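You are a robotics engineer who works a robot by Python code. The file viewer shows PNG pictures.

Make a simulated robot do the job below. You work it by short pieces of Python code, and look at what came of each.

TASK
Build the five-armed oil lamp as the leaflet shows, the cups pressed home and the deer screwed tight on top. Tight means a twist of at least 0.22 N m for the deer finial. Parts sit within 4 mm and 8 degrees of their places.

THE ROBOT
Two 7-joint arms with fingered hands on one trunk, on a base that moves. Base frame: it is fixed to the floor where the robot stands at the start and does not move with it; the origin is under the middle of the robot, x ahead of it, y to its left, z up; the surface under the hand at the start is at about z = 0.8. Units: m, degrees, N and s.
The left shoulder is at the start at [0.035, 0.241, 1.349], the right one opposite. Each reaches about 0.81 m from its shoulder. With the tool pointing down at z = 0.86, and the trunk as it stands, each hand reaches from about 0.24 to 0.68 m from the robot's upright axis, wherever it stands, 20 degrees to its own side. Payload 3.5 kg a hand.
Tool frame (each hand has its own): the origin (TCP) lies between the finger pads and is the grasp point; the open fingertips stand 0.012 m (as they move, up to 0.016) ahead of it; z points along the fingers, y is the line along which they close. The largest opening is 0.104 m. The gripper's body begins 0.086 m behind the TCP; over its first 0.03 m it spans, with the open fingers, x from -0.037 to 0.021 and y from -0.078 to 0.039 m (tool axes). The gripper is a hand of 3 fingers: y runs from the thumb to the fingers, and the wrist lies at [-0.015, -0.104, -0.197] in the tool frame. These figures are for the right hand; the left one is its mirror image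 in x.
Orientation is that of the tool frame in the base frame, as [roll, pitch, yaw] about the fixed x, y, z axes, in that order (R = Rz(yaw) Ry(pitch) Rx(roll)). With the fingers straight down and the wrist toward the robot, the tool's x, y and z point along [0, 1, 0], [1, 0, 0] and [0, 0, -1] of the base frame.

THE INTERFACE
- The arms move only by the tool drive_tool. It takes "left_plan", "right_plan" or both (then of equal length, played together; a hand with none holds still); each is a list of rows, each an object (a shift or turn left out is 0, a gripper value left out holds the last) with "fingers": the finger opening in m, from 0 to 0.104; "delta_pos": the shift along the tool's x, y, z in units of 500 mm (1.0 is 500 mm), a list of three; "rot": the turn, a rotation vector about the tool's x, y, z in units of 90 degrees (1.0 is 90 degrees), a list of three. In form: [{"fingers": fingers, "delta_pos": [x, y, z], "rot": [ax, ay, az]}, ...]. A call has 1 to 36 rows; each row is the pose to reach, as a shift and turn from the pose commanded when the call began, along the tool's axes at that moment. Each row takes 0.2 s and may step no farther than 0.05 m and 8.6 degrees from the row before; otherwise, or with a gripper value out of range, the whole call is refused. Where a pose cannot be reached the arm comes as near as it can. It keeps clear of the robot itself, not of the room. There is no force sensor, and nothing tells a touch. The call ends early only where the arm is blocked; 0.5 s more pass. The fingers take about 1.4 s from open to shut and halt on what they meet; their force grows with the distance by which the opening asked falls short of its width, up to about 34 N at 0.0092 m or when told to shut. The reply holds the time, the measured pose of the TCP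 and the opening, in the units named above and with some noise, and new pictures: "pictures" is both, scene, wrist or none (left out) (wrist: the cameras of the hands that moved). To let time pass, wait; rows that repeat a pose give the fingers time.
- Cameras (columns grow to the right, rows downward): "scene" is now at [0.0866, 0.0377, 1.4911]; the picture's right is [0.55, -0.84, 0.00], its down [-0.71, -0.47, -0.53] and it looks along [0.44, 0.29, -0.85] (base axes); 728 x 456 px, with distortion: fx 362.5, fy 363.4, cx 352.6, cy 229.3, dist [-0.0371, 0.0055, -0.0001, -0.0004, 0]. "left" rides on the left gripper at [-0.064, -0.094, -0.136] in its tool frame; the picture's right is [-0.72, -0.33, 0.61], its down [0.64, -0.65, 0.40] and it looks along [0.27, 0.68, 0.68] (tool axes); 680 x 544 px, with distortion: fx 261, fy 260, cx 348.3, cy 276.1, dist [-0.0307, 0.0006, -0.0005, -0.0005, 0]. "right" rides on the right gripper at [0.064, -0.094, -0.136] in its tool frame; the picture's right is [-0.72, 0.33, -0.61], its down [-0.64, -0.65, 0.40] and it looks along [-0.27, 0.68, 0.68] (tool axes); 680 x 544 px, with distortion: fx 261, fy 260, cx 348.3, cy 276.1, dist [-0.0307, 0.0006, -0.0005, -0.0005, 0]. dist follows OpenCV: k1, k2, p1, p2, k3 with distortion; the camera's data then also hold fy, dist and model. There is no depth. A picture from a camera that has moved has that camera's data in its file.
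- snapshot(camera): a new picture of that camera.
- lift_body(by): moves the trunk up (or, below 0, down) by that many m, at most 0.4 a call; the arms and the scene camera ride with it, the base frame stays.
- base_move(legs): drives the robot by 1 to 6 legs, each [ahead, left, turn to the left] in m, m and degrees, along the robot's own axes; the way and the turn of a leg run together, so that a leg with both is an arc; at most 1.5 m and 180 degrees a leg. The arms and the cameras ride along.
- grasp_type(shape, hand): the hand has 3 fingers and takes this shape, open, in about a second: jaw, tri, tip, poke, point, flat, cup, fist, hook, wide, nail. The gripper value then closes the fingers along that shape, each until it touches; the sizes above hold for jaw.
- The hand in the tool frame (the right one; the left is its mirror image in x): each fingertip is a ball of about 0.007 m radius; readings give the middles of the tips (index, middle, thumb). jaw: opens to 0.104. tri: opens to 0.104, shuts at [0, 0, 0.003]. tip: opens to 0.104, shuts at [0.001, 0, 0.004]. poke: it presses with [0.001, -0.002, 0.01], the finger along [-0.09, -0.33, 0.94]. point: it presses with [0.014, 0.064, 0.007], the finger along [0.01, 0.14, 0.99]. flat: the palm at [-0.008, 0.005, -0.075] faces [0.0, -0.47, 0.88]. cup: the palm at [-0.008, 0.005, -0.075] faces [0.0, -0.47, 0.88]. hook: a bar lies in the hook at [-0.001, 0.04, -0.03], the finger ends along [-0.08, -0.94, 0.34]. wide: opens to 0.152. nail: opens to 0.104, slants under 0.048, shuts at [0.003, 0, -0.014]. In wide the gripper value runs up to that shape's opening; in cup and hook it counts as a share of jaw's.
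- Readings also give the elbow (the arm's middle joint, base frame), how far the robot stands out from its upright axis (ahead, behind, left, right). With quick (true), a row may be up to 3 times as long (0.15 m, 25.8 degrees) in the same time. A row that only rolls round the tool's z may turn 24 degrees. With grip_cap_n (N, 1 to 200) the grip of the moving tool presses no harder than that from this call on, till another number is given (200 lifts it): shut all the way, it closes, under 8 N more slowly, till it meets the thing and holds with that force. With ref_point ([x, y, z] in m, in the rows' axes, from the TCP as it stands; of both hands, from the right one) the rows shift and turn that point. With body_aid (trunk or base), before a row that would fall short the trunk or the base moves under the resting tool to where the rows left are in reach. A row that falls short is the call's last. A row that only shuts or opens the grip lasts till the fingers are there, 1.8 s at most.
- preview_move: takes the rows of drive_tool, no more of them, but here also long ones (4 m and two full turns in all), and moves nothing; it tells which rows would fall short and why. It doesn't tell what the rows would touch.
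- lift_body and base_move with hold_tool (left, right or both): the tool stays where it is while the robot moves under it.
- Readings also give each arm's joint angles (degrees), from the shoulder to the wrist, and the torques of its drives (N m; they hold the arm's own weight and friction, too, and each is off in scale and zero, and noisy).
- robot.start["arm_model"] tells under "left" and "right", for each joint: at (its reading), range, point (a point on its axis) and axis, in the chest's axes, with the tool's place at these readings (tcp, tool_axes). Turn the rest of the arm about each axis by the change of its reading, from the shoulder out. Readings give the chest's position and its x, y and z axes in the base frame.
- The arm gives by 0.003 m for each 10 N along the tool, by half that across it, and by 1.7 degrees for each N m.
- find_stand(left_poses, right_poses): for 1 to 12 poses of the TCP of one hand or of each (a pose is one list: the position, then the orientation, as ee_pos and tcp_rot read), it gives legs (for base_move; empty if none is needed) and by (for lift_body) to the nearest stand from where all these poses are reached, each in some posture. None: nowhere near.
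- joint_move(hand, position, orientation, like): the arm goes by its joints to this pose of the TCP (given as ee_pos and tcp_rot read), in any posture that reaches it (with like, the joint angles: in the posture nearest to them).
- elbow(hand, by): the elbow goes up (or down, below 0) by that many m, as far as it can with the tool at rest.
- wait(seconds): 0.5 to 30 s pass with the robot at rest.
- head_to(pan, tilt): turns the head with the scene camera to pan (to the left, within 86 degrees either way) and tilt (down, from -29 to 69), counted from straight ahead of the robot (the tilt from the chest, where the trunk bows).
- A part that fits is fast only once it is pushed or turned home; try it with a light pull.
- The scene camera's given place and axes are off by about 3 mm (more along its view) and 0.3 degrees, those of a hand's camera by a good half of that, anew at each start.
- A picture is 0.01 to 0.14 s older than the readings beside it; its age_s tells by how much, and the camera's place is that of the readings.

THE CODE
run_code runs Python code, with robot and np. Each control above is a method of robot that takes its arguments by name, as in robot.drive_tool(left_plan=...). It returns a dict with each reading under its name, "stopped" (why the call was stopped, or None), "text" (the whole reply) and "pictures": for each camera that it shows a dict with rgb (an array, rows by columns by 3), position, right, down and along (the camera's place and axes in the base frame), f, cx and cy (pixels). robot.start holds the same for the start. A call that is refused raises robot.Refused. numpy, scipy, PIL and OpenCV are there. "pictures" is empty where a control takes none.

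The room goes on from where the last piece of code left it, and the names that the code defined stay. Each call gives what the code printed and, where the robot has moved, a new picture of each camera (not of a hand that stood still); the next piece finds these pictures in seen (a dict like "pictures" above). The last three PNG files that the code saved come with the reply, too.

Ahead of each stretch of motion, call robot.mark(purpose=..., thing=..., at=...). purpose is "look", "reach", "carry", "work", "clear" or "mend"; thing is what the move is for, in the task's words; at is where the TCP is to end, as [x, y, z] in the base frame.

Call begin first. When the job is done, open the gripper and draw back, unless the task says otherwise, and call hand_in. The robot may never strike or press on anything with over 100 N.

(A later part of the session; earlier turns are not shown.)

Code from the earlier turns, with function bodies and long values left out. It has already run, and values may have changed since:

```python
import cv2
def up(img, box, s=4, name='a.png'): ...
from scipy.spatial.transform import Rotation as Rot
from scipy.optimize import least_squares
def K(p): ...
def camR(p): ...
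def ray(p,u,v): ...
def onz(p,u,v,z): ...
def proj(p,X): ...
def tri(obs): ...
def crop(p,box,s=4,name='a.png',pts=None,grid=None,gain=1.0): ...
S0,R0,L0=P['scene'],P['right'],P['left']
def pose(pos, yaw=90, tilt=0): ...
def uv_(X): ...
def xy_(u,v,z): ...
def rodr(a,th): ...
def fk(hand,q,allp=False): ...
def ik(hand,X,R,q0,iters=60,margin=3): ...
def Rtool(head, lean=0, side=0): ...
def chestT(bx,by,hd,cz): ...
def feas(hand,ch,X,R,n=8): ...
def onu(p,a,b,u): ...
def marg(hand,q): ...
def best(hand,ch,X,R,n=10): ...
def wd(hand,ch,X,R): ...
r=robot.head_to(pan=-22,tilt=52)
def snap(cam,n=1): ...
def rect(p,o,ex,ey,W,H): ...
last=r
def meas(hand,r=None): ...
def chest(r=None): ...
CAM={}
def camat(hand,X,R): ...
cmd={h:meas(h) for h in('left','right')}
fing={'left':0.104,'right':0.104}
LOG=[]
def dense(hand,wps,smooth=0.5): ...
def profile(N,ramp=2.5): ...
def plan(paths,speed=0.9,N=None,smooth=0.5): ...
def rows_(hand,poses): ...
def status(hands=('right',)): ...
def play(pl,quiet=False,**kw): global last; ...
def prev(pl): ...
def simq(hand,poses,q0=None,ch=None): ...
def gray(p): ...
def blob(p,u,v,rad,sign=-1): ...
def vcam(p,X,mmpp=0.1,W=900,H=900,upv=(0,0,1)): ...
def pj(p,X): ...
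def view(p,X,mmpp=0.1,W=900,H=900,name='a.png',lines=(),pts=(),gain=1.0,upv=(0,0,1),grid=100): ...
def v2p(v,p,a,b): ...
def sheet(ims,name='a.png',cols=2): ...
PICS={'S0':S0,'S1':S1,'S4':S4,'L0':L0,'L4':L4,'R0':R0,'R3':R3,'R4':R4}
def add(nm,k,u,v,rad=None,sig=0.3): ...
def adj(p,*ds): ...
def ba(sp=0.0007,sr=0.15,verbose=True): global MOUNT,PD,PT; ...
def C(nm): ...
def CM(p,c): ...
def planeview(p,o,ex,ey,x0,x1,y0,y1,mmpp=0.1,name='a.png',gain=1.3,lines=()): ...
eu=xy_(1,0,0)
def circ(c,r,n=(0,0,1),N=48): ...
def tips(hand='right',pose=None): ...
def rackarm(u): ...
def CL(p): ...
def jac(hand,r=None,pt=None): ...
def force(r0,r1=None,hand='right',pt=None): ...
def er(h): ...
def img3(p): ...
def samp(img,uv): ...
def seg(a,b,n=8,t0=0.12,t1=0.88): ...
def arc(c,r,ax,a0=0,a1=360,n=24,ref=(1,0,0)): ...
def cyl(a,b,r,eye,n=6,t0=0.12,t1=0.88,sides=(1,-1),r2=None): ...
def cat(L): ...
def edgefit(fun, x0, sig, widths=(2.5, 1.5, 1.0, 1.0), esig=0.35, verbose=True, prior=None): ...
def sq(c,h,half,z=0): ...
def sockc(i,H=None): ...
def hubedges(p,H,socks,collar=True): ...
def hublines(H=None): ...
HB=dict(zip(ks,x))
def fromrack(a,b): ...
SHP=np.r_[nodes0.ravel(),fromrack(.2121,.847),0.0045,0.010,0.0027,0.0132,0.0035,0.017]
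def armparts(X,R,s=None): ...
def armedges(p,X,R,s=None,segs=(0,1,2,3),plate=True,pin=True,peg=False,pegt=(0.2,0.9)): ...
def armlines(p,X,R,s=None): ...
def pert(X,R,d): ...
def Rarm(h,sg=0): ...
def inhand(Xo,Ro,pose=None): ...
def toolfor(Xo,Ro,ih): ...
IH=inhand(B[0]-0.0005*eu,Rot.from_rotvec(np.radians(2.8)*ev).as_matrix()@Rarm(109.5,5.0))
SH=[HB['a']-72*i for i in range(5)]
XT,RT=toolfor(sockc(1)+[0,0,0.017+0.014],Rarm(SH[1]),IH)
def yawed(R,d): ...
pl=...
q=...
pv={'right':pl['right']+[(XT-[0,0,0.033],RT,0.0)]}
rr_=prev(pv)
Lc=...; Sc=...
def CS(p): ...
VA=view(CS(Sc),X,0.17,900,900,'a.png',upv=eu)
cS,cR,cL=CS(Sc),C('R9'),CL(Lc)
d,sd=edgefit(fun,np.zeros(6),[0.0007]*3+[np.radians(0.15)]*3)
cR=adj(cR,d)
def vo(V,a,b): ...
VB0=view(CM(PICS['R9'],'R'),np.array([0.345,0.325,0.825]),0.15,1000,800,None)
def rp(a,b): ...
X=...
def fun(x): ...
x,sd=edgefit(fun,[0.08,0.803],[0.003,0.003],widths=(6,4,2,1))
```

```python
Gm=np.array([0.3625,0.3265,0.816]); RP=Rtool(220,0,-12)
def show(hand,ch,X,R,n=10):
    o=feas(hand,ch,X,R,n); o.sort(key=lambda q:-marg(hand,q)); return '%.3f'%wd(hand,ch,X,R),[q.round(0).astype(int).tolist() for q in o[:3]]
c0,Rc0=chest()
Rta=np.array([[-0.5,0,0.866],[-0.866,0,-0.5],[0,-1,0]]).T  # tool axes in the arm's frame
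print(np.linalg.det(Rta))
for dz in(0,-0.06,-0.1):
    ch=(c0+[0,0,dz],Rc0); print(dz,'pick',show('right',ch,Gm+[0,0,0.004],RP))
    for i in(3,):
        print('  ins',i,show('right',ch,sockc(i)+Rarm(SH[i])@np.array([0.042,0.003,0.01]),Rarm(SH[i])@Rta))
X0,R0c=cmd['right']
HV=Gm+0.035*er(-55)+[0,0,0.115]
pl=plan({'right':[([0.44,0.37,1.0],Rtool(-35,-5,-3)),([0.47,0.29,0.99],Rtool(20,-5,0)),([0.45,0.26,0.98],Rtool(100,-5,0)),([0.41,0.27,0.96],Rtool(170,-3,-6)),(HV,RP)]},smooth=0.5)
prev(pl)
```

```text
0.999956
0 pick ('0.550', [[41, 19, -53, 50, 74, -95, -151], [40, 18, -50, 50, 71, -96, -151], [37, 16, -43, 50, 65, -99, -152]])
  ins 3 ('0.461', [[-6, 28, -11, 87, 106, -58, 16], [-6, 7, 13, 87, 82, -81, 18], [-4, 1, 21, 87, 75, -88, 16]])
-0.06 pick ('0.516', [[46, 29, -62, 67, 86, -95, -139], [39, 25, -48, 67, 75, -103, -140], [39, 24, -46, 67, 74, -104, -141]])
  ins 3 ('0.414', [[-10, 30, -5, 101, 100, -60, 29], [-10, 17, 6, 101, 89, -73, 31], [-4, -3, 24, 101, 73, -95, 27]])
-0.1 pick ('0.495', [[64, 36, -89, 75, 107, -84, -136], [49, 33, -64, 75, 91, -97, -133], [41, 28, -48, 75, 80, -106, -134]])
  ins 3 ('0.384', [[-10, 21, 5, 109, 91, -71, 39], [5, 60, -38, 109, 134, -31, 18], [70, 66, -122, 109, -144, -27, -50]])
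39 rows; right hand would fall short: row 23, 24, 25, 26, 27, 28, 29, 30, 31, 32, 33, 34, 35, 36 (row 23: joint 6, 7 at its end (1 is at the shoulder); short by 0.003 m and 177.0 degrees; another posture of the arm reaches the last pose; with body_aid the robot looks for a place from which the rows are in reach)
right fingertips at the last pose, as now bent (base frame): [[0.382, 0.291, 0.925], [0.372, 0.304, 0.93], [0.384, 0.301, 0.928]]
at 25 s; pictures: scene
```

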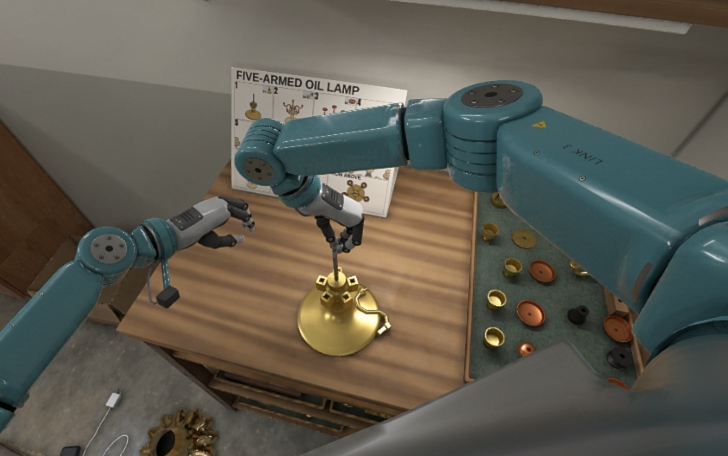

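```python
def rows_(hand,poses):
    X0,R0_=cmd[hand];out=[];pv=np.zeros(3)
    for X,R,f in poses:
        rv=Rot.from_matrix(R0_.T@R).as_rotvec();n=np.linalg.norm(rv)
        if n>1e-6:
            alt=rv*(1-2*np.pi/n)
            if np.linalg.norm(alt-pv)<np.linalg.norm(rv-pv): rv=alt
        pv=rv; out.append(dict(fingers=float(np.clip(f,0,0.104)),delta_pos=(R0_.T@(X-X0)/0.5).tolist(),rot=(rv/(np.pi/2)).tolist()))
    return out
pl=plan({'right':[([0.44,0.37,1.0],Rtool(-35,-5,-3),0.01),([0.47,0.29,0.99],Rtool(20,-5,0),0.03),([0.45,0.26,0.98],Rtool(100,-5,0),0.05),([0.41,0.27,0.96],Rtool(170,-3,-6),0.08),(HV,RP,0.1)]},smooth=0.5,speed=0.98)
prev(pl)
prev({'right':pl['right'][:20]})
```

```text
36 rows; every row is in reach
right fingertips at the last pose, as now bent (base frame): [[0.382, 0.291, 0.925], [0.372, 0.304, 0.93], [0.384, 0.301, 0.928]]
20 rows; every row is in reach
right fingertips at the last pose, as now bent (base frame): [[0.444, 0.265, 0.975], [0.461, 0.267, 0.976], [0.452, 0.259, 0.978]]
at 25 s; pictures: scene
```

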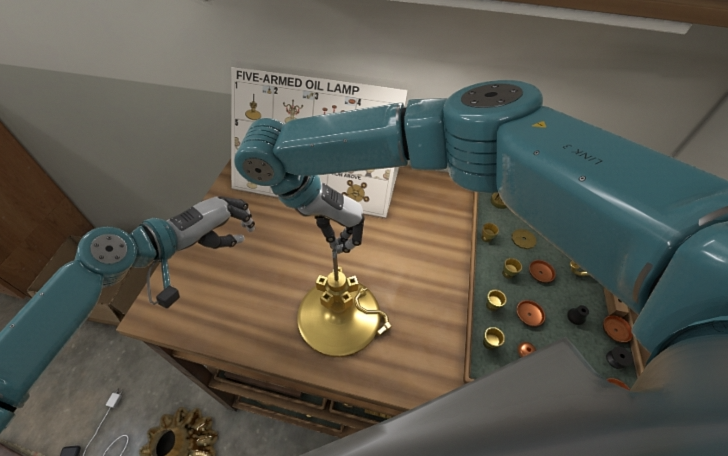

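```python
def play(pl,quiet=False,**kw):
    global last
    N=len(next(iter(pl.values())));i=0
    while i<N:
        n=min(36,N-i)
        r=robot.drive_tool(**{h+'_plan':rows_(h,pl[h][i:i+n]) for h in pl},**kw); last=r
        for h in pl: cmd[h]=pl[h][i+n-1][:2]; fing[h]=pl[h][i+n-1][2]
        LOG.append(({h:cmd[h] for h in cmd},{k:v for k,v in r.items() if k!='pictures'}))
        i+=n
        extra=[l for l in r['text'].split('\n') if l.split(':')[0] not in r]
        if extra: print('NOTE',extra)
        if r['stopped']: print('STOPPED',r['stopped']); break
    if not quiet: status(tuple(pl))
    return last
robot.mark(purpose='mend',thing='the fallen lamp arm',at=HV.tolist())
play(pl)
last=robot.grasp_type(shape='nail',hand='right'); fing['right']=last['right_width']; print(last['right_width'],last['right_fingertips'])
PICS['R10']=snap('right',5)
view(C('R10'),Gm+[0,0.005,0],0.13,1100,1000,'a.png',upv=er(-20));
```

```text
right pos [0.3824 0.2985 0.9309] meas-cmd mm [-0.2  0.7 -0.1] rot [ 0.08  0.06 -0.1 ] w 0.0973 q [76.1, 40.2, -109.0, 79.9, 120.1, -75.2, -140.8] tq [12.09, 1.8, 5.65, 0.01, 0.41, -0.15, -0.04] elbow [0.4872, 0.1053, 1.2763]
t 32.6 chest [0.0027, 0.139, 1.3522] stopped None
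0.0986 [[0.001, 0.0591, 0.0019], [-0.0088, -0.0027, -0.0448], [-0.0001, -0.0589, 0.0027]]
at 34 s; pictures: scene, right, a.png
```

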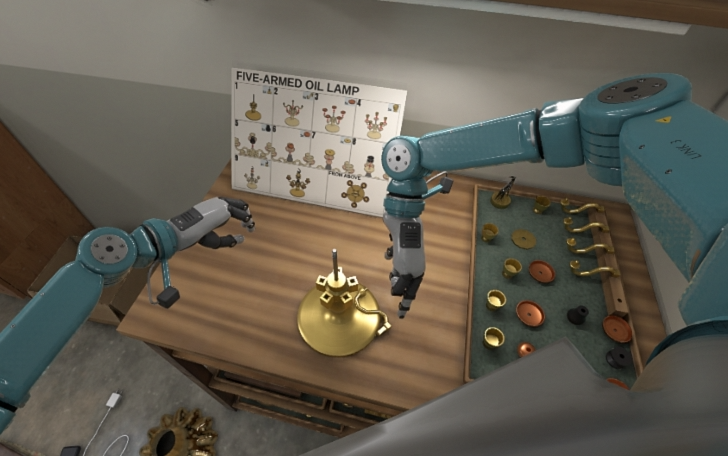

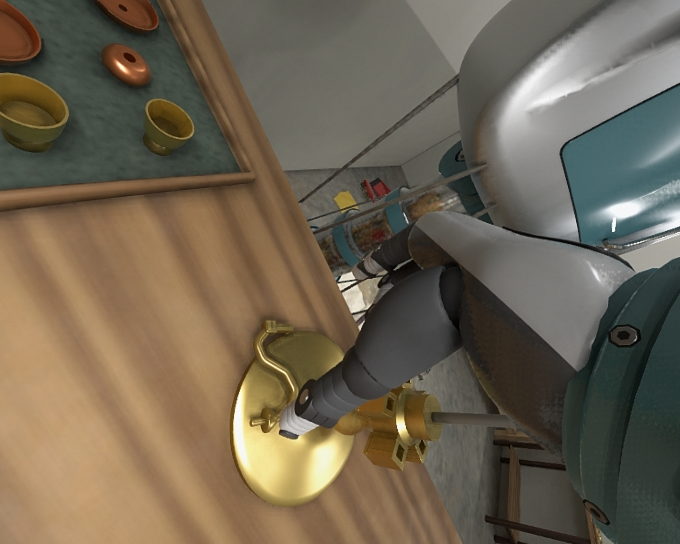

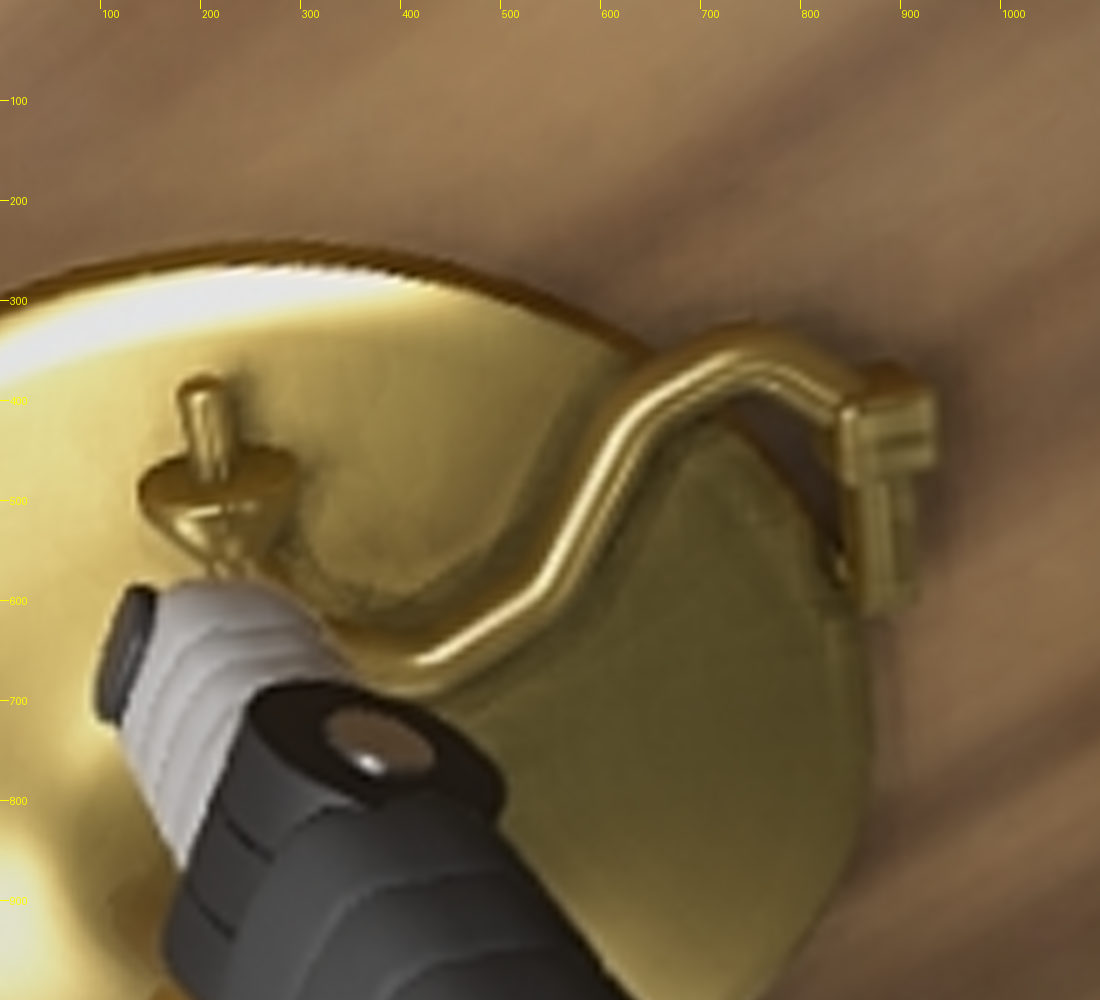

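```python
VR10=view(C('R10'),Gm+[0,0.005,0],0.13,1100,1000,None,upv=er(-20)); c10_=C('R10')
def reg(nm,socks,collar=True,extra=None,widths=(3,2,1,1),prior=1.0):
    c0_=CM(PICS[nm],nm[0])
    def fun(x):
        c=adj(c0_,x); L=[(c,*hubedges(c,HB,socks,collar=collar))] if (socks or collar) else []
        if extra: L+=[(c,*e) for e in extra]
        return L
    d,sd=edgefit(fun,np.zeros(6),np.array([0.0008]*3+[np.radians(0.15)]*3)*prior,widths=widths); PD[nm]=d; print(nm,(d[:3]*1000).round(1),np.degrees(d[3:]).round(2)); return C(nm)
c10=reg('R10',(0,1),extra=[arc([HB['x'],HB['y'],0.8067],0.0854,[0,0,1],60,150,20)])
view(c10,[HB['x'],HB['y'],0.92],0.15,700,600,'b.png',lines=hublines());
def p10(a,b): return v2p(VR10,c10_,a,b)
obsA={'pin':[(c10,p10(205,385)),(cS,v2p(VA,cS,340,135)),(cR,rp(183,712)[1:])],
 'plate':[(c10,p10(218,482)),(cS,v2p(VA,cS,300,165)),(cR,rp(262,714)[1:])],
 'n6':[(cS,v2p(VA,cS,250,278)),(cR,rp(440,688)[1:])],
 'n5':[(c10,p10(415,661)),(cS,v2p(VA,cS,285,370))],
 'n4':[(c10,p10(541,583)),(cS,v2p(VA,cS,402,404)),(cR,rp(437,482)[1:])],
 'n3':[(c10,p10(627,418)),(cS,v2p(VA,cS,545,365))],
 'n2':[(c10,p10(752,353)),(cS,v2p(VA,cS,622,393))],
 'blk':[(c10,p10(894,440)),(cS,v2p(VA,cS,678,488))],
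 'tip':[(c10,p10(890,608)),(cS,v2p(VA,cS,593,600))]}
for k,o in obsA.items(): print(k,tri([(c,*q) for c,q in o]))
print(tri([(c10,*p10(*q)),(cS,*v2p(VA,cS,678,488))]) if False else '')
```

```text
edge rms px 0.20 used ['77/98', '13/20']
R10 [-2.3  0.1  2.5] [-0.45  0.12 -0.24]
pin (array([0.3985, 0.3646, 0.8211]), [0.0003, 0.0002, 0.0003])
plate (array([0.3881, 0.3684, 0.8249]), [0.0011, 0.0009, 0.0012])
n6 (array([0.3647, 0.3699, 0.8238]), [0.0015, 0.0015])
n5 (array([0.3514, 0.357 , 0.8233]), [0.0005, 0.0005])
n4 (array([0.3547, 0.3367, 0.8199]), [0.0009, 0.0017, 0.0019])
n3 (array([0.3702, 0.3184, 0.8132]), [0.0015, 0.0015])
n2 (array([0.3708, 0.3027, 0.8093]), [0.0003, 0.0003])
blk (array([0.3545, 0.2883, 0.8138]), [0.0007, 0.0007])
tip (array([0.3298, 0.2956, 0.8152]), [0.0009, 0.0009])
at 34 s; pictures: b.png
```

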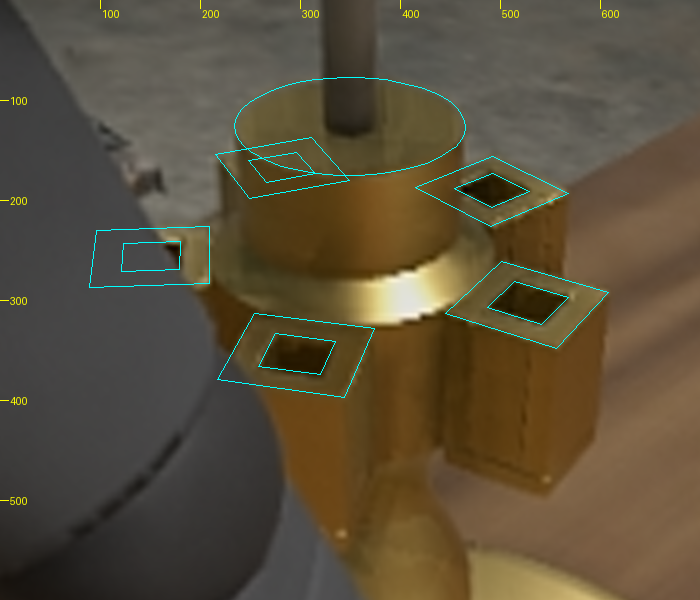

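```python
def rdat(t): 
    return [l[1] for l in LOG if abs(l[1]['time']-t)<0.05][-1]
pairs=[(R0,robot.start),(PICS['R3'],r),(PICS['R4'],rdat(11.4)),(PICS['R5'],rdat(12.9)),(PICS['R6'],rdat(15.0)),(PICS['R7'],rdat(18.7)),(PICS['R8'],rdat(20.4)),(PICS['R9'],rdat(25.2)),(PICS['R10'],last)]
ts=[];qs=[]
for p,rd in pairs:
    if 'right_ee_pos' not in rd: continue
    X,R=meas('right',rd); ts.append(R.T@(p['position']-X)); qs.append(R.T@camR(p))
print(np.array(ts)*1000, np.degrees((Rot.from_matrix(qs)*Rot.from_matrix(qs).mean().inv()).as_rotvec()).round(2))
CAM['right']=(0.5*np.mean(ts,0)+0.5*np.array([0.064,-0.094,-0.136]),Rot.from_matrix(qs).mean().as_matrix()); print(CAM['right'])
def toolof(c,hand='right'):
    t,Q=CAM[hand]; m=MOUNT[hand[0].upper()]; t=t+Q@m[:3]; Q=Q@Rot.from_rotvec(m[3:]).as_matrix(); R=camR(c)@Q.T; return c['position']-R@t,R
c10=reg('R10',(0,1,4))
def dtool(c,ref=None):
    X,R=toolof(c); ref=ref or cmd['right']; return (1000*(X-ref[0])).round(1),np.degrees(Rot.from_matrix(R@ref[1].T).as_rotvec()).round(2)
print('true-cmd',dtool(c10),dtool(CM(PICS['R10'],'R')),dtool(cR,LOG[-2][0]['right']))
for k in obsA: obsA[k]=[((c10 if c['f']<300 and abs(c['position'][2]-c10['position'][2])<0.01 and np.linalg.norm(c['position']-c10['position'])<0.02 else c),q) for c,q in obsA[k]]
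kk=['pin','plate','n6','n5','n4','n3','n2','blk','tip']
m0=dict(pin=(87,0,29),plate=(87,0,15.8),n6=(80.2,0,-9.6),n5=(65.5,0,-14.5),n4=(49.7,0,-9.5),n3=(34.6,0,15.6),n2=(20.3,0,20.3),blk=(0,5,5),tip=(0,3.5,-19))
Rl=np.array([er(70),[0,0,1],er(-20)]).T
def f(x):
    X,R=pert(np.array([0.35,0.29,0.807]),Rl,x[:6]); out=[]
    for i,k in enumerate(kk):
        d=x[6+2*i:8+2*i]; m=np.array(m0[k])/1000+[d[0],0,d[1]]
        for c,q in obsA[k]: out+=list((pj(c,X+R@m)-q)/0.4)
        out+=list(d/([0.0002,0.001] if k=='blk' else [0.0002,0.003] if k=='tip' else [0.002,0.002]))
    out.append((x[6]-x[8])/0.0003)
    return np.array(out)
s=least_squares(f,np.zeros(24),x_scale=0.001); x=s.x; XA,RA=pert(np.array([0.35,0.29,0.807]),Rl,x[:6]); print(XA,RA,np.sqrt(np.mean(s.fun**2)))
M={k:np.array(m0[k])/1000+[x[6+2*i],0,x[7+2*i]] for i,k in enumerate(kk)}
for k in M: print(k,(M[k]*1000).round(1),XA+RA@M[k])
```

```text
[[  65.127   -93.2861 -135.2139]
 [  65.0791  -92.7183 -134.3866]
 [  63.001   -94.3323 -135.6809]
 [  65.1764  -93.6681 -134.937 ]
 [  65.7621  -93.6729 -136.6636]
 [  64.7296  -91.7476 -137.5776]
 [  66.2274  -92.5243 -137.7856]
 [  65.083   -95.5336 -135.86  ]
 [  62.8165  -95.409  -135.0106]] [[-0.08  0.19 -0.  ]
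 [ 0.01 -0.13 -0.04]
 [-0.17  0.01  0.02]
 [-0.11  0.01 -0.14]
 [-0.01 -0.01 -0.03]
 [ 0.13 -0.03  0.1 ]
 [ 0.2  -0.04  0.05]
 [ 0.06 -0.04  0.04]
 [-0.03  0.03  0.  ]]
(array([ 0.0644, -0.0938, -0.136 ]), array([[-0.7199, -0.6398, -0.269 ],
       [ 0.3254, -0.6535,  0.6834],
       [-0.613 ,  0.4045,  0.6787]]))
edge rms px 0.17 used ['87/132']
R10 [-1.2  0.9  0.9] [-0.03 -0.04  0.06]
true-cmd (array([ 0.4,  3.2, -2.4]), array([-0.07, -0.05, -0.24])) (array([ 0.1,  2.7, -0.6]), array([-0.05,  0.  , -0.2 ])) (array([ 0.1,  2.3, -3.4]), array([0.15, 0.01, 0.02]))
[0.3478 0.2903 0.8095] [[ 0.2937  0.0918  0.9515]
 [ 0.939  -0.2143 -0.2691]
 [ 0.1792  0.9724 -0.1492]] 1.2041532774970507
pin [86.3  0.  26.8] [0.3986 0.3642 0.821 ]
plate [86.5  0.  14.7] [0.3872 0.3676 0.8229]
n6 [83.2  0.  -8.7] [0.364  0.3708 0.8257]
n5 [ 65.   0. -16.] [0.3517 0.3557 0.8236]
n4 [46.9  0.  -7.2] [0.3548 0.3363 0.819 ]
n3 [33.7  0.  13.5] [0.3706 0.3183 0.8136]
n2 [17.4  0.  19.3] [0.3713 0.3015 0.8098]
blk [0.  5.  6.2] [0.3542 0.2876 0.8135]
tip [  0.    3.5 -19.1] [0.33   0.2948 0.8158]
at 34 s; pictures: none, as the robot has not moved
```

```python
rd=rdat(25.2); cm9=LOG[-2][0]['right']
def tipsof(pose,rd): return [pose[0]+pose[1]@np.array(t) for t in rd['right_fingertips']]
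def tl(p,pose,rd,col): return [(circ(t,0.007,t-p['position']),col) for t in tipsof(pose,rd)]
ims=[]
for p in(cL,cS,cR):
    ims.append(view(p,cm9[0],0.09,550,500,None,gain=1.3,lines=tl(p,cm9,rd,(255,0,0))+tl(p,toolof(cR),rd,(0,255,0)))['im'])
Sd=snap('scene',5);p=CS(Sd)
ims.append(view(p,cmd['right'][0]+0.05*er(220),0.1,550,500,None,gain=1.3,lines=tl(p,cmd['right'],last,(255,0,0))+tl(p,toolof(c10),last,(0,255,0)))['im'])
Ld=snap('left',5);p=CL(Ld)
ims.append(view(p,cmd['right'][0]-0.055*er(220),0.1,550,500,None,gain=1.3,lines=tl(p,cmd['right'],last,(255,0,0))+tl(p,toolof(c10),last,(0,255,0)))['im'])
ims.append(view(p,[HB['x'],HB['y'],0.935],0.15,550,500,None,lines=hublines())['im'])
sheet(ims,'a.png',3)
```

```text
at 34 s; pictures: a.png
```

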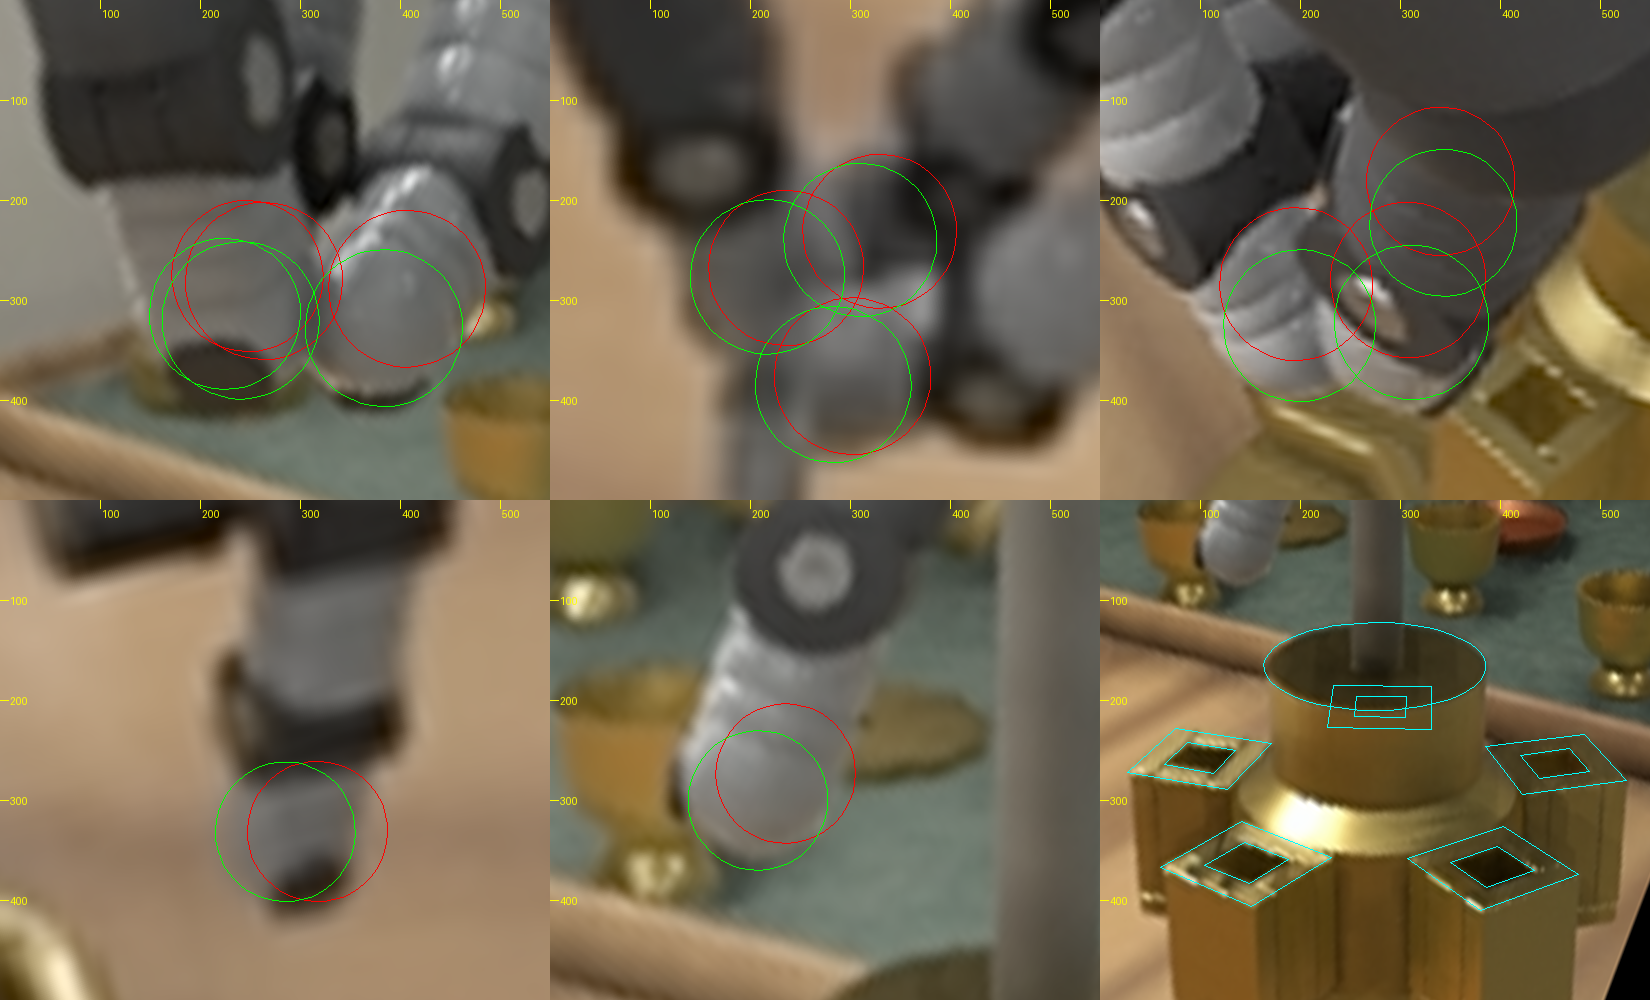

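```python
dseg=(M['n3']-M['n4']);dseg/=np.linalg.norm(dseg); gA=M['n4']+0.0095*dseg
Gw=XA+RA@gA; tx=RA@dseg; tz=-RA[:,1]; RP=np.array([tx,np.cross(tz,tx),tz]).T
print(Gw,Rot.from_matrix(RP).as_euler('xyz',degrees=True))
OFF=np.array([0.0003,0.0027,-0.0025])  # seen minus commanded, near the lamp
T1=Gw-OFF-0.022*tz-0.002*tx
pl=plan({'right':[(Gw-OFF-0.06*tz+0.006*er(-55),RP,0.04),(T1,RP,0.02)]},speed=0.45,smooth=0.2)
rr_=prev({'right':pl['right']+[(T1+0.035*tz,RP,0.02)]})
if 'every row' in rr_['text']:
    robot.mark(purpose='mend',thing='the fallen lamp arm',at=T1.tolist())
    play(pl); print(last['right_fingertips'])
    PICS['R11']=snap('right',5);Sd=snap('scene',5);Ld=snap('left',5)
    def skel(X,R): return [np.array([X+R@M[k]*np.array([1,1,1]) for k in('n2','n3','n4','n5','n6','plate','pin')]),circ(X+R@M['plate'],0.0098,R[:,2]),np.array([X+R@np.array([0,0,z]) for z in(0.01,-0.019)])]
    pose_=(cmd['right'][0]+OFF,cmd['right'][1])
    sheet([view(p,Gw+[0,0,0.01],0.16,750,700,None,gain=1.2,lines=skel(XA,RA)+tl(p,pose_,last,(255,0,0)))['im'] for p in(C('R11'),CS(Sd))],'a.png',2)
```

```text
[0.3609 0.3294 0.8169] [-175.8522   12.8378  -48.7235]
8 rows; every row is in reach
right fingertips at the last pose, as now bent (base frame): [[0.314, 0.293, 0.8], [0.359, 0.33, 0.852], [0.403, 0.37, 0.809]]
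right pos [0.3608 0.3214 0.8408] meas-cmd mm [-0.5 -2.  -0.5] rot [-0.27 -0.05 -0.14] w 0.0241 q [65.9, 29.5, -109.2, 65.7, 116.7, -66.6, -146.1] tq [12.18, 2.06, 4.99, 0.34, 0.36, 0.0, -0.03] elbow [0.4523, 0.1423, 1.2212]
t 35.5 chest [0.0014, 0.1392, 1.3513] stopped None
[[0.0017, 0.0163, -0.014], [-0.0086, -0.004, -0.0471], [0.0026, -0.0216, -0.0154]]
at 35 s; pictures: scene, right, a.png
```

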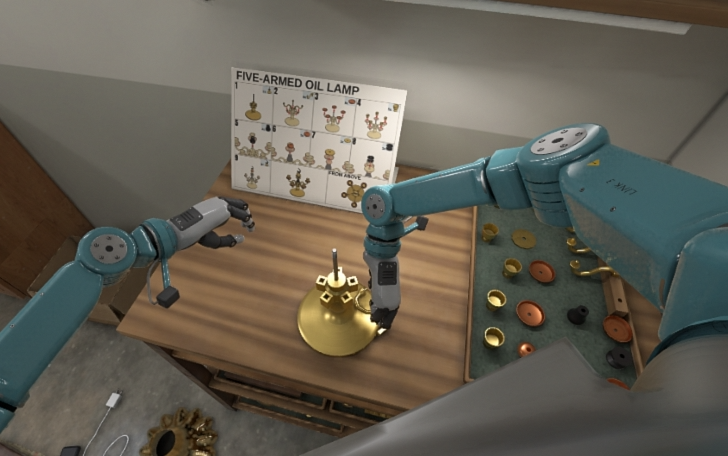

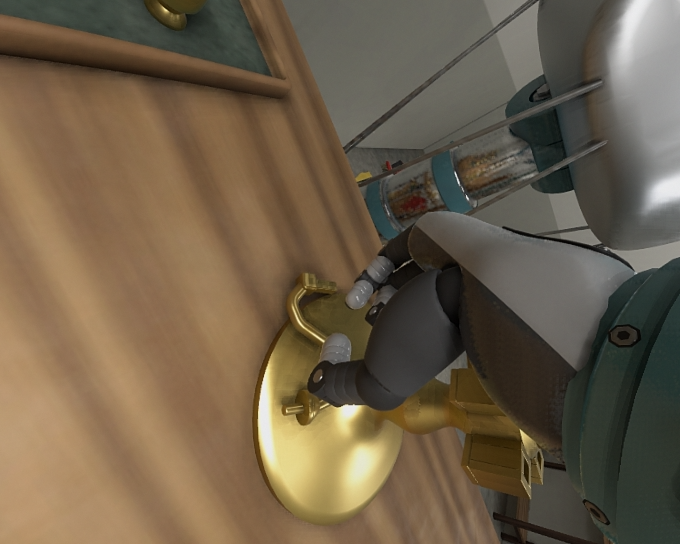

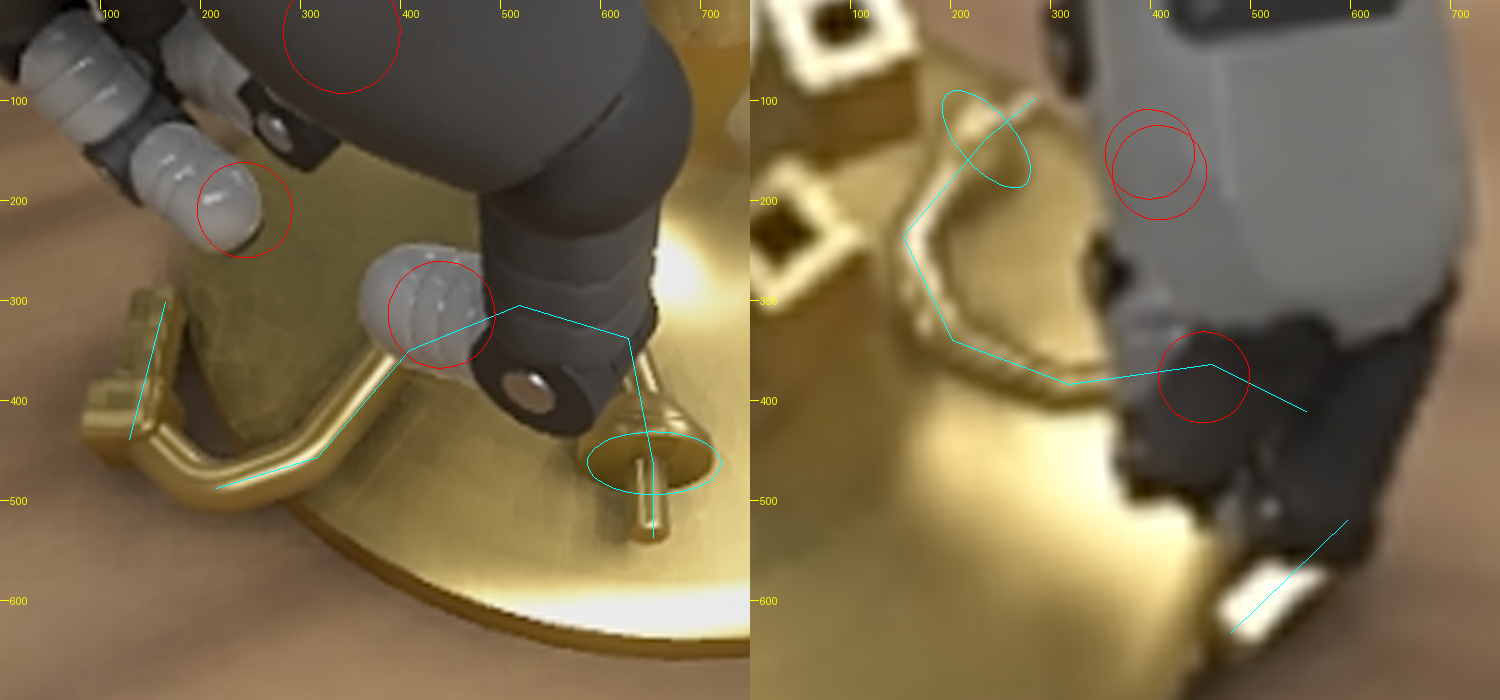

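```python
c11=C('R11'); Xt,Rt=toolof(c11); print(dtool(c11))
def intool(c,u,v,x):
    X,R=toolof(c); o,d=ray(c,u,v); o=R.T@(o-X); d=R.T@d; return o+d*(x-o[0])/d[0]
V=view(c11,Gw+[0,0,0.01],0.16,750,700,None)
for nm,q,x in [('thumb tip',(412,297),0.0026),('thumb knuckle',(530,395),0.0115),('index tip',(218,203),0.0017),('index knuckle',(118,178),0.009)]:
    print(nm,intool(c11,*v2p(V,c11,*q),x))
for k in M: print(k,Rt.T@(XA+RA@M[k]-Xt))
crop(PICS['R11'],(270,230,420,440),5,'a.png',grid=10,gain=1.5)
view(CL(Ld),Gw+[0,0,0.04],0.2,900,700,'b.png',gain=1.3);
```

```text
(array([-1.7,  0.5, -2.5]), array([-0.19, -0.05, -0.03]))
thumb tip [ 0.0026 -0.02   -0.0163]
thumb knuckle [ 0.0115 -0.046  -0.0259]
index tip [ 0.0017  0.0196 -0.0122]
index knuckle [ 0.009   0.0315 -0.0185]
pin [-0.0005 -0.0544  0.0222]
plate [-0.0108 -0.0481  0.0221]
n6 [-0.0287 -0.0327  0.0221]
n5 [-0.025  -0.0135  0.0221]
n4 [-0.0079 -0.0029  0.0222]
n3 [ 0.0167 -0.003   0.0223]
n2 [0.0303 0.0076 0.0223]
blk [0.0287 0.0293 0.0174]
tip [0.0074 0.043  0.0188]
at 35 s; pictures: a.png, b.png
```

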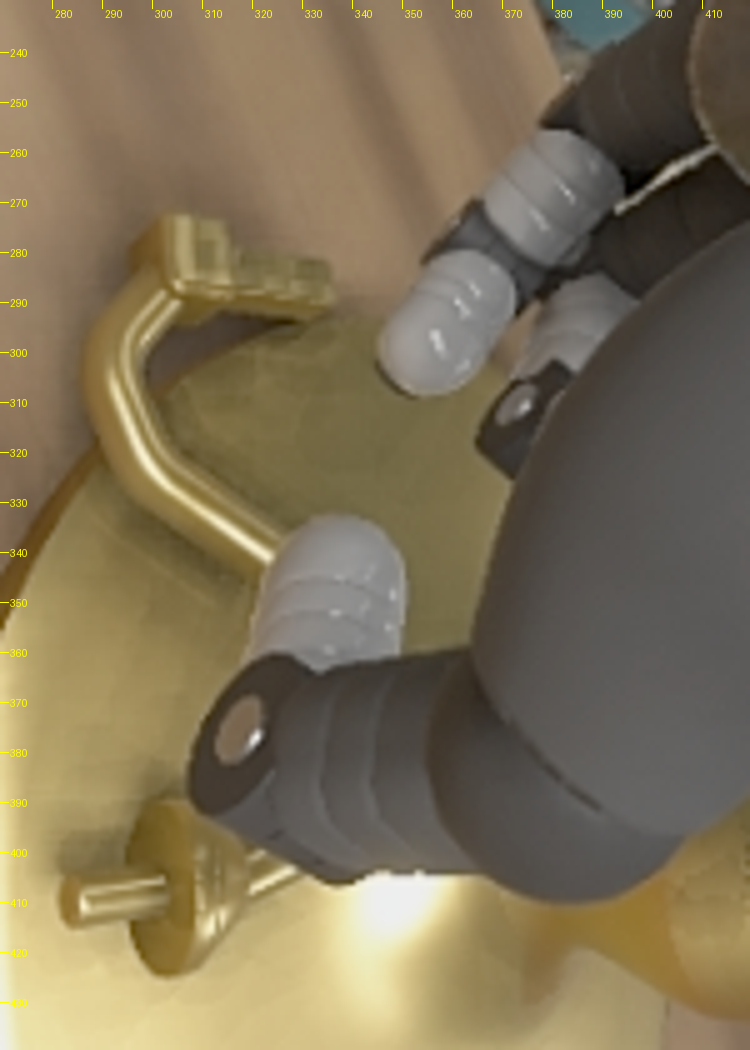

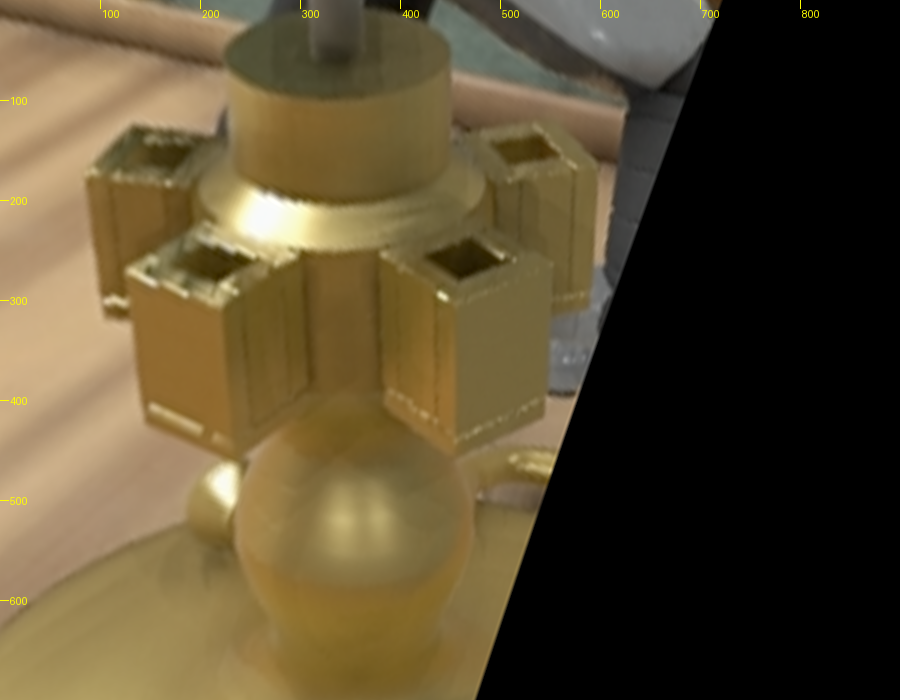

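```python
X1,R1=cmd['right']; T2=X1+R1@np.array([0.0045,-0.001,0.035]); r_b=last
robot.mark(purpose='mend',thing='the fallen lamp arm',at=T2.tolist())
play({'right':[(X1+R1@np.array([0.0045*a,-0.001*a,z]),R1,0.02) for a,z in((0.6,0.006),(1,0.015),(1,0.024),(1,0.030),(1,0.0335),(1,0.035))]})
print(last['right_fingertips'],R1.T@force(r_b)[0])
PICS['R12']=snap('right',5); c=C('R12'); print(dtool(c))
view(c,Gw,0.13,1000,900,'a.png',gain=1.2,lines=skel(XA,RA));
```

```text
right pos [0.3618 0.3284 0.8057] meas-cmd mm [ 0.1  0.1 -0.6] rot [-0.27 -0.05 -0.24] w 0.0198 q [61.9, 23.6, -109.6, 53.6, 119.1, -66.8, -152.5] tq [11.38, 1.04, 4.66, -0.5, 0.33, 0.14, -0.15] elbow [0.4256, 0.1593, 1.1947]
t 37.0 chest [0.0015, 0.1371, 1.3501] stopped None
[[0.0034, 0.0168, -0.0142], [-0.0086, -0.004, -0.0471], [0.0038, -0.0165, -0.0148]] [ 0.1245 -0.1775 -2.0837]
(array([-1.2,  2.7,  0.3]), array([-0.21, -0.07, -0.2 ]))
at 37 s; pictures: scene, right, a.png
```

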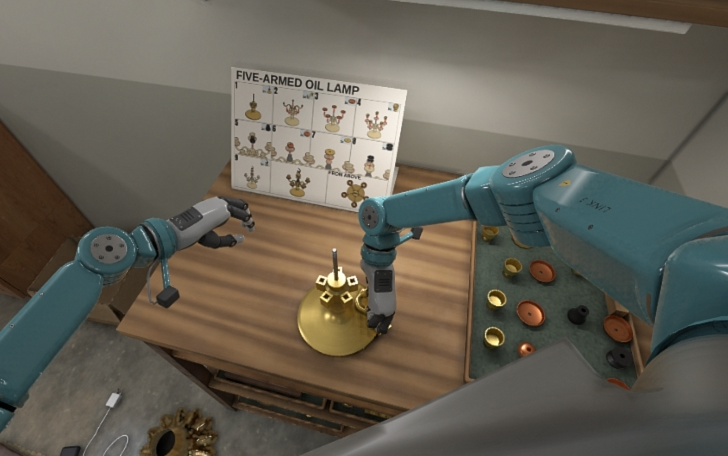

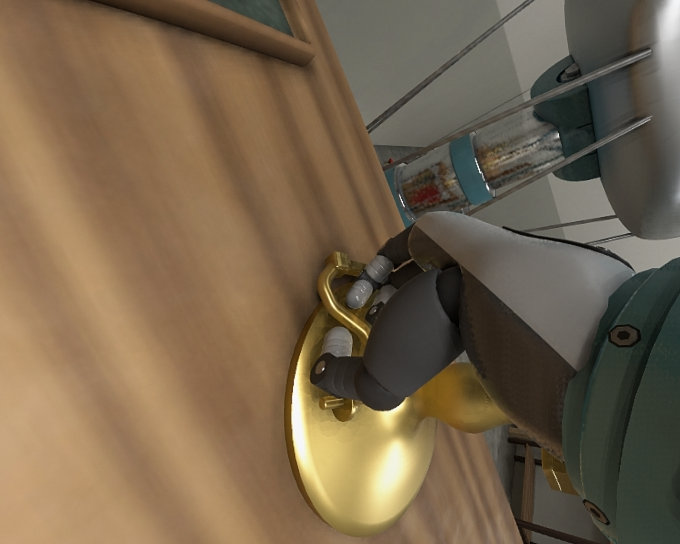

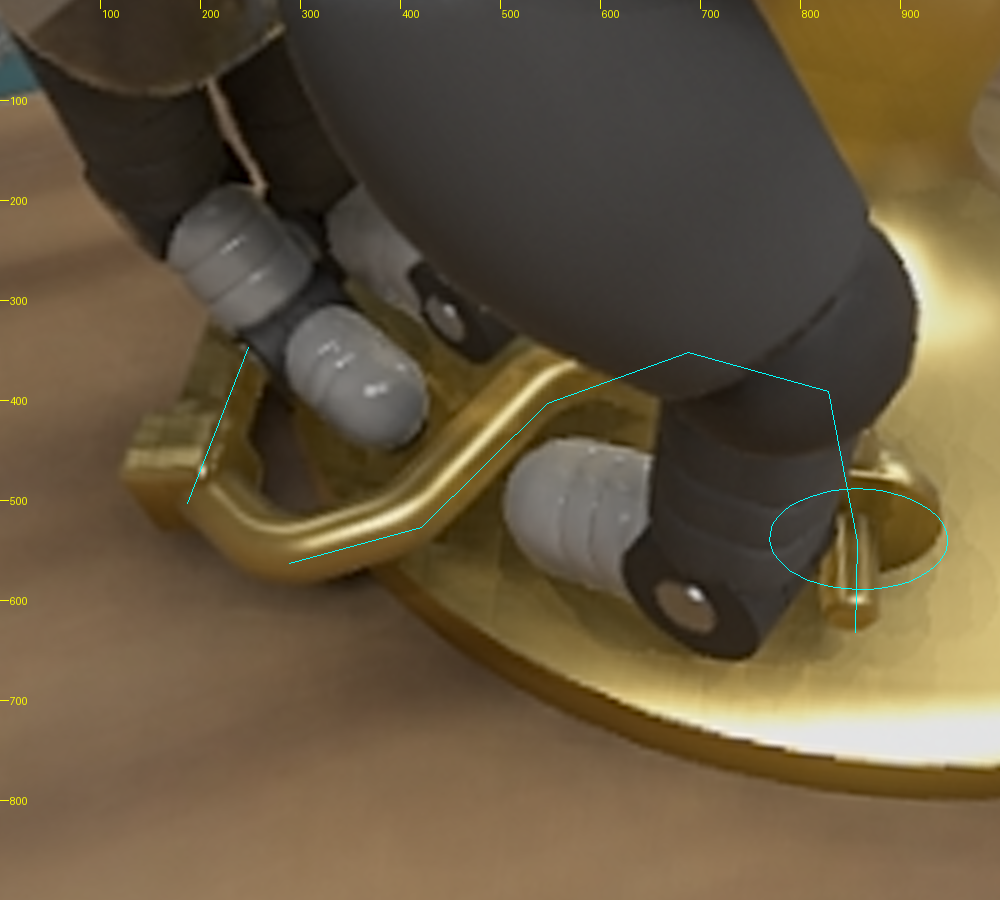

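```python
def shift(p0,p1,box):
    x0,y0,x1,y1=box; a=gray(p0)[y0:y1,x0:x1];b=gray(p1)[y0:y1,x0:x1]
    w=np.eye(2,3,dtype=np.float32)
    try: cc,w=cv2.findTransformECC(a,b,w,cv2.MOTION_TRANSLATION,(3,100,1e-6),None,3)
    except Exception as e: return None
    return w[:,2].round(2),round(cc,3)
X1,R1=cmd['right']; r_b=last
play({'right':[(X1+R1@np.array([0,0,z]),R1,0.02) for z in(0.001,0.002)]})
print(last['right_fingertips'],R1.T@force(r_b)[0])
PICS['R13']=snap('right',5)
c=C('R12');Xq=XA+RA@M['n2']; print('expected',pj(c,Xq-0.002*R1[:,2])-pj(c,Xq),'seen',shift(PICS['R12'],PICS['R13'],(312,265,345,315)),'thumb',shift(PICS['R12'],PICS['R13'],(312,335,350,385)),'index',shift(PICS['R12'],PICS['R13'],(350,270,385,300)))
```

```text
right pos [0.361  0.3286 0.8055] meas-cmd mm [-0.6 -0.1  1.2] rot [-0.27 -0.05 -0.24] w 0.0203 q [61.7, 23.5, -109.5, 53.2, 119.1, -66.9, -152.7] tq [10.91, 1.89, 4.13, -0.3, 0.06, 0.49, -0.09] elbow [0.4254, 0.1618, 1.1953]
t 37.6 chest [0.0013, 0.137, 1.3501] stopped None
[[0.0034, 0.0168, -0.0142], [-0.0086, -0.004, -0.0471], [0.0038, -0.0165, -0.0148]] [-0.7148  0.425  -3.1287]
expected [ 1.7098 -1.2167] seen (array([ 1.14, -0.42], dtype=float32), 0.985) thumb (array([-0.06,  0.15], dtype=float32), 0.998) index (array([ 0.77, -0.02], dtype=float32), 0.992)
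at 38 s; pictures: scene
```

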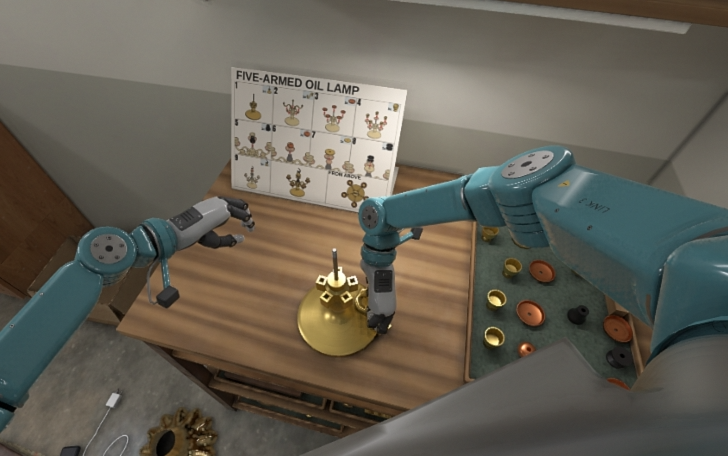

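```python
X1,R1=cmd['right']; r_b=last
play({'right':[(X1,R1,0.0)]},grip_cap_n=5); print(last['right_fingertips'])
PICS['R14']=snap('right',4)
w=last['right_width']
if 0.002<w<0.012:
    play({'right':[(X1+R1@np.array([0,0,-z]),R1,0.0) for z in(0.003,0.008,0.014,0.021,0.026)]}); print(last['right_fingertips'])
PICS['R15']=snap('right',4)
sheet([crop(PICS[n],(290,240,410,430),5,None,grid=10,gain=1.4) for n in('R14','R15')],'a.png',2)
```

```text
right pos [0.361  0.3282 0.8051] meas-cmd mm [-0.6 -0.5  0.8] rot [-0.27 -0.05 -0.24] w 0.008 q [61.7, 23.5, -109.6, 53.2, 119.1, -66.9, -152.7] tq [11.57, 1.11, 4.61, -0.78, 0.15, 0.46, -0.18] elbow [0.4272, 0.1581, 1.1952]
t 38.9 chest [0.0015, 0.1372, 1.35] stopped None
[[0.0047, 0.0083, -0.0152], [-0.0095, -0.0046, -0.0495], [0.0026, -0.0109, -0.0165]]
right pos [0.3635 0.3233 0.8296] meas-cmd mm [-0.5  0.2 -0. ] rot [-0.06  0.01 -0.27] w 0.0044 q [64.9, 28.2, -109.5, 62.4, 117.4, -66.5, -148.2] tq [12.44, 1.99, 5.02, -0.04, 0.45, -0.14, -0.06] elbow [0.4472, 0.1464, 1.2134]
t 40.4 chest [0.0016, 0.1374, 1.3501] stopped None
[[0.0031, 0.009, -0.0138], [-0.0093, -0.0024, -0.0571], [0.0035, -0.0112, -0.0144]]
at 40 s; pictures: scene, right, a.png
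```

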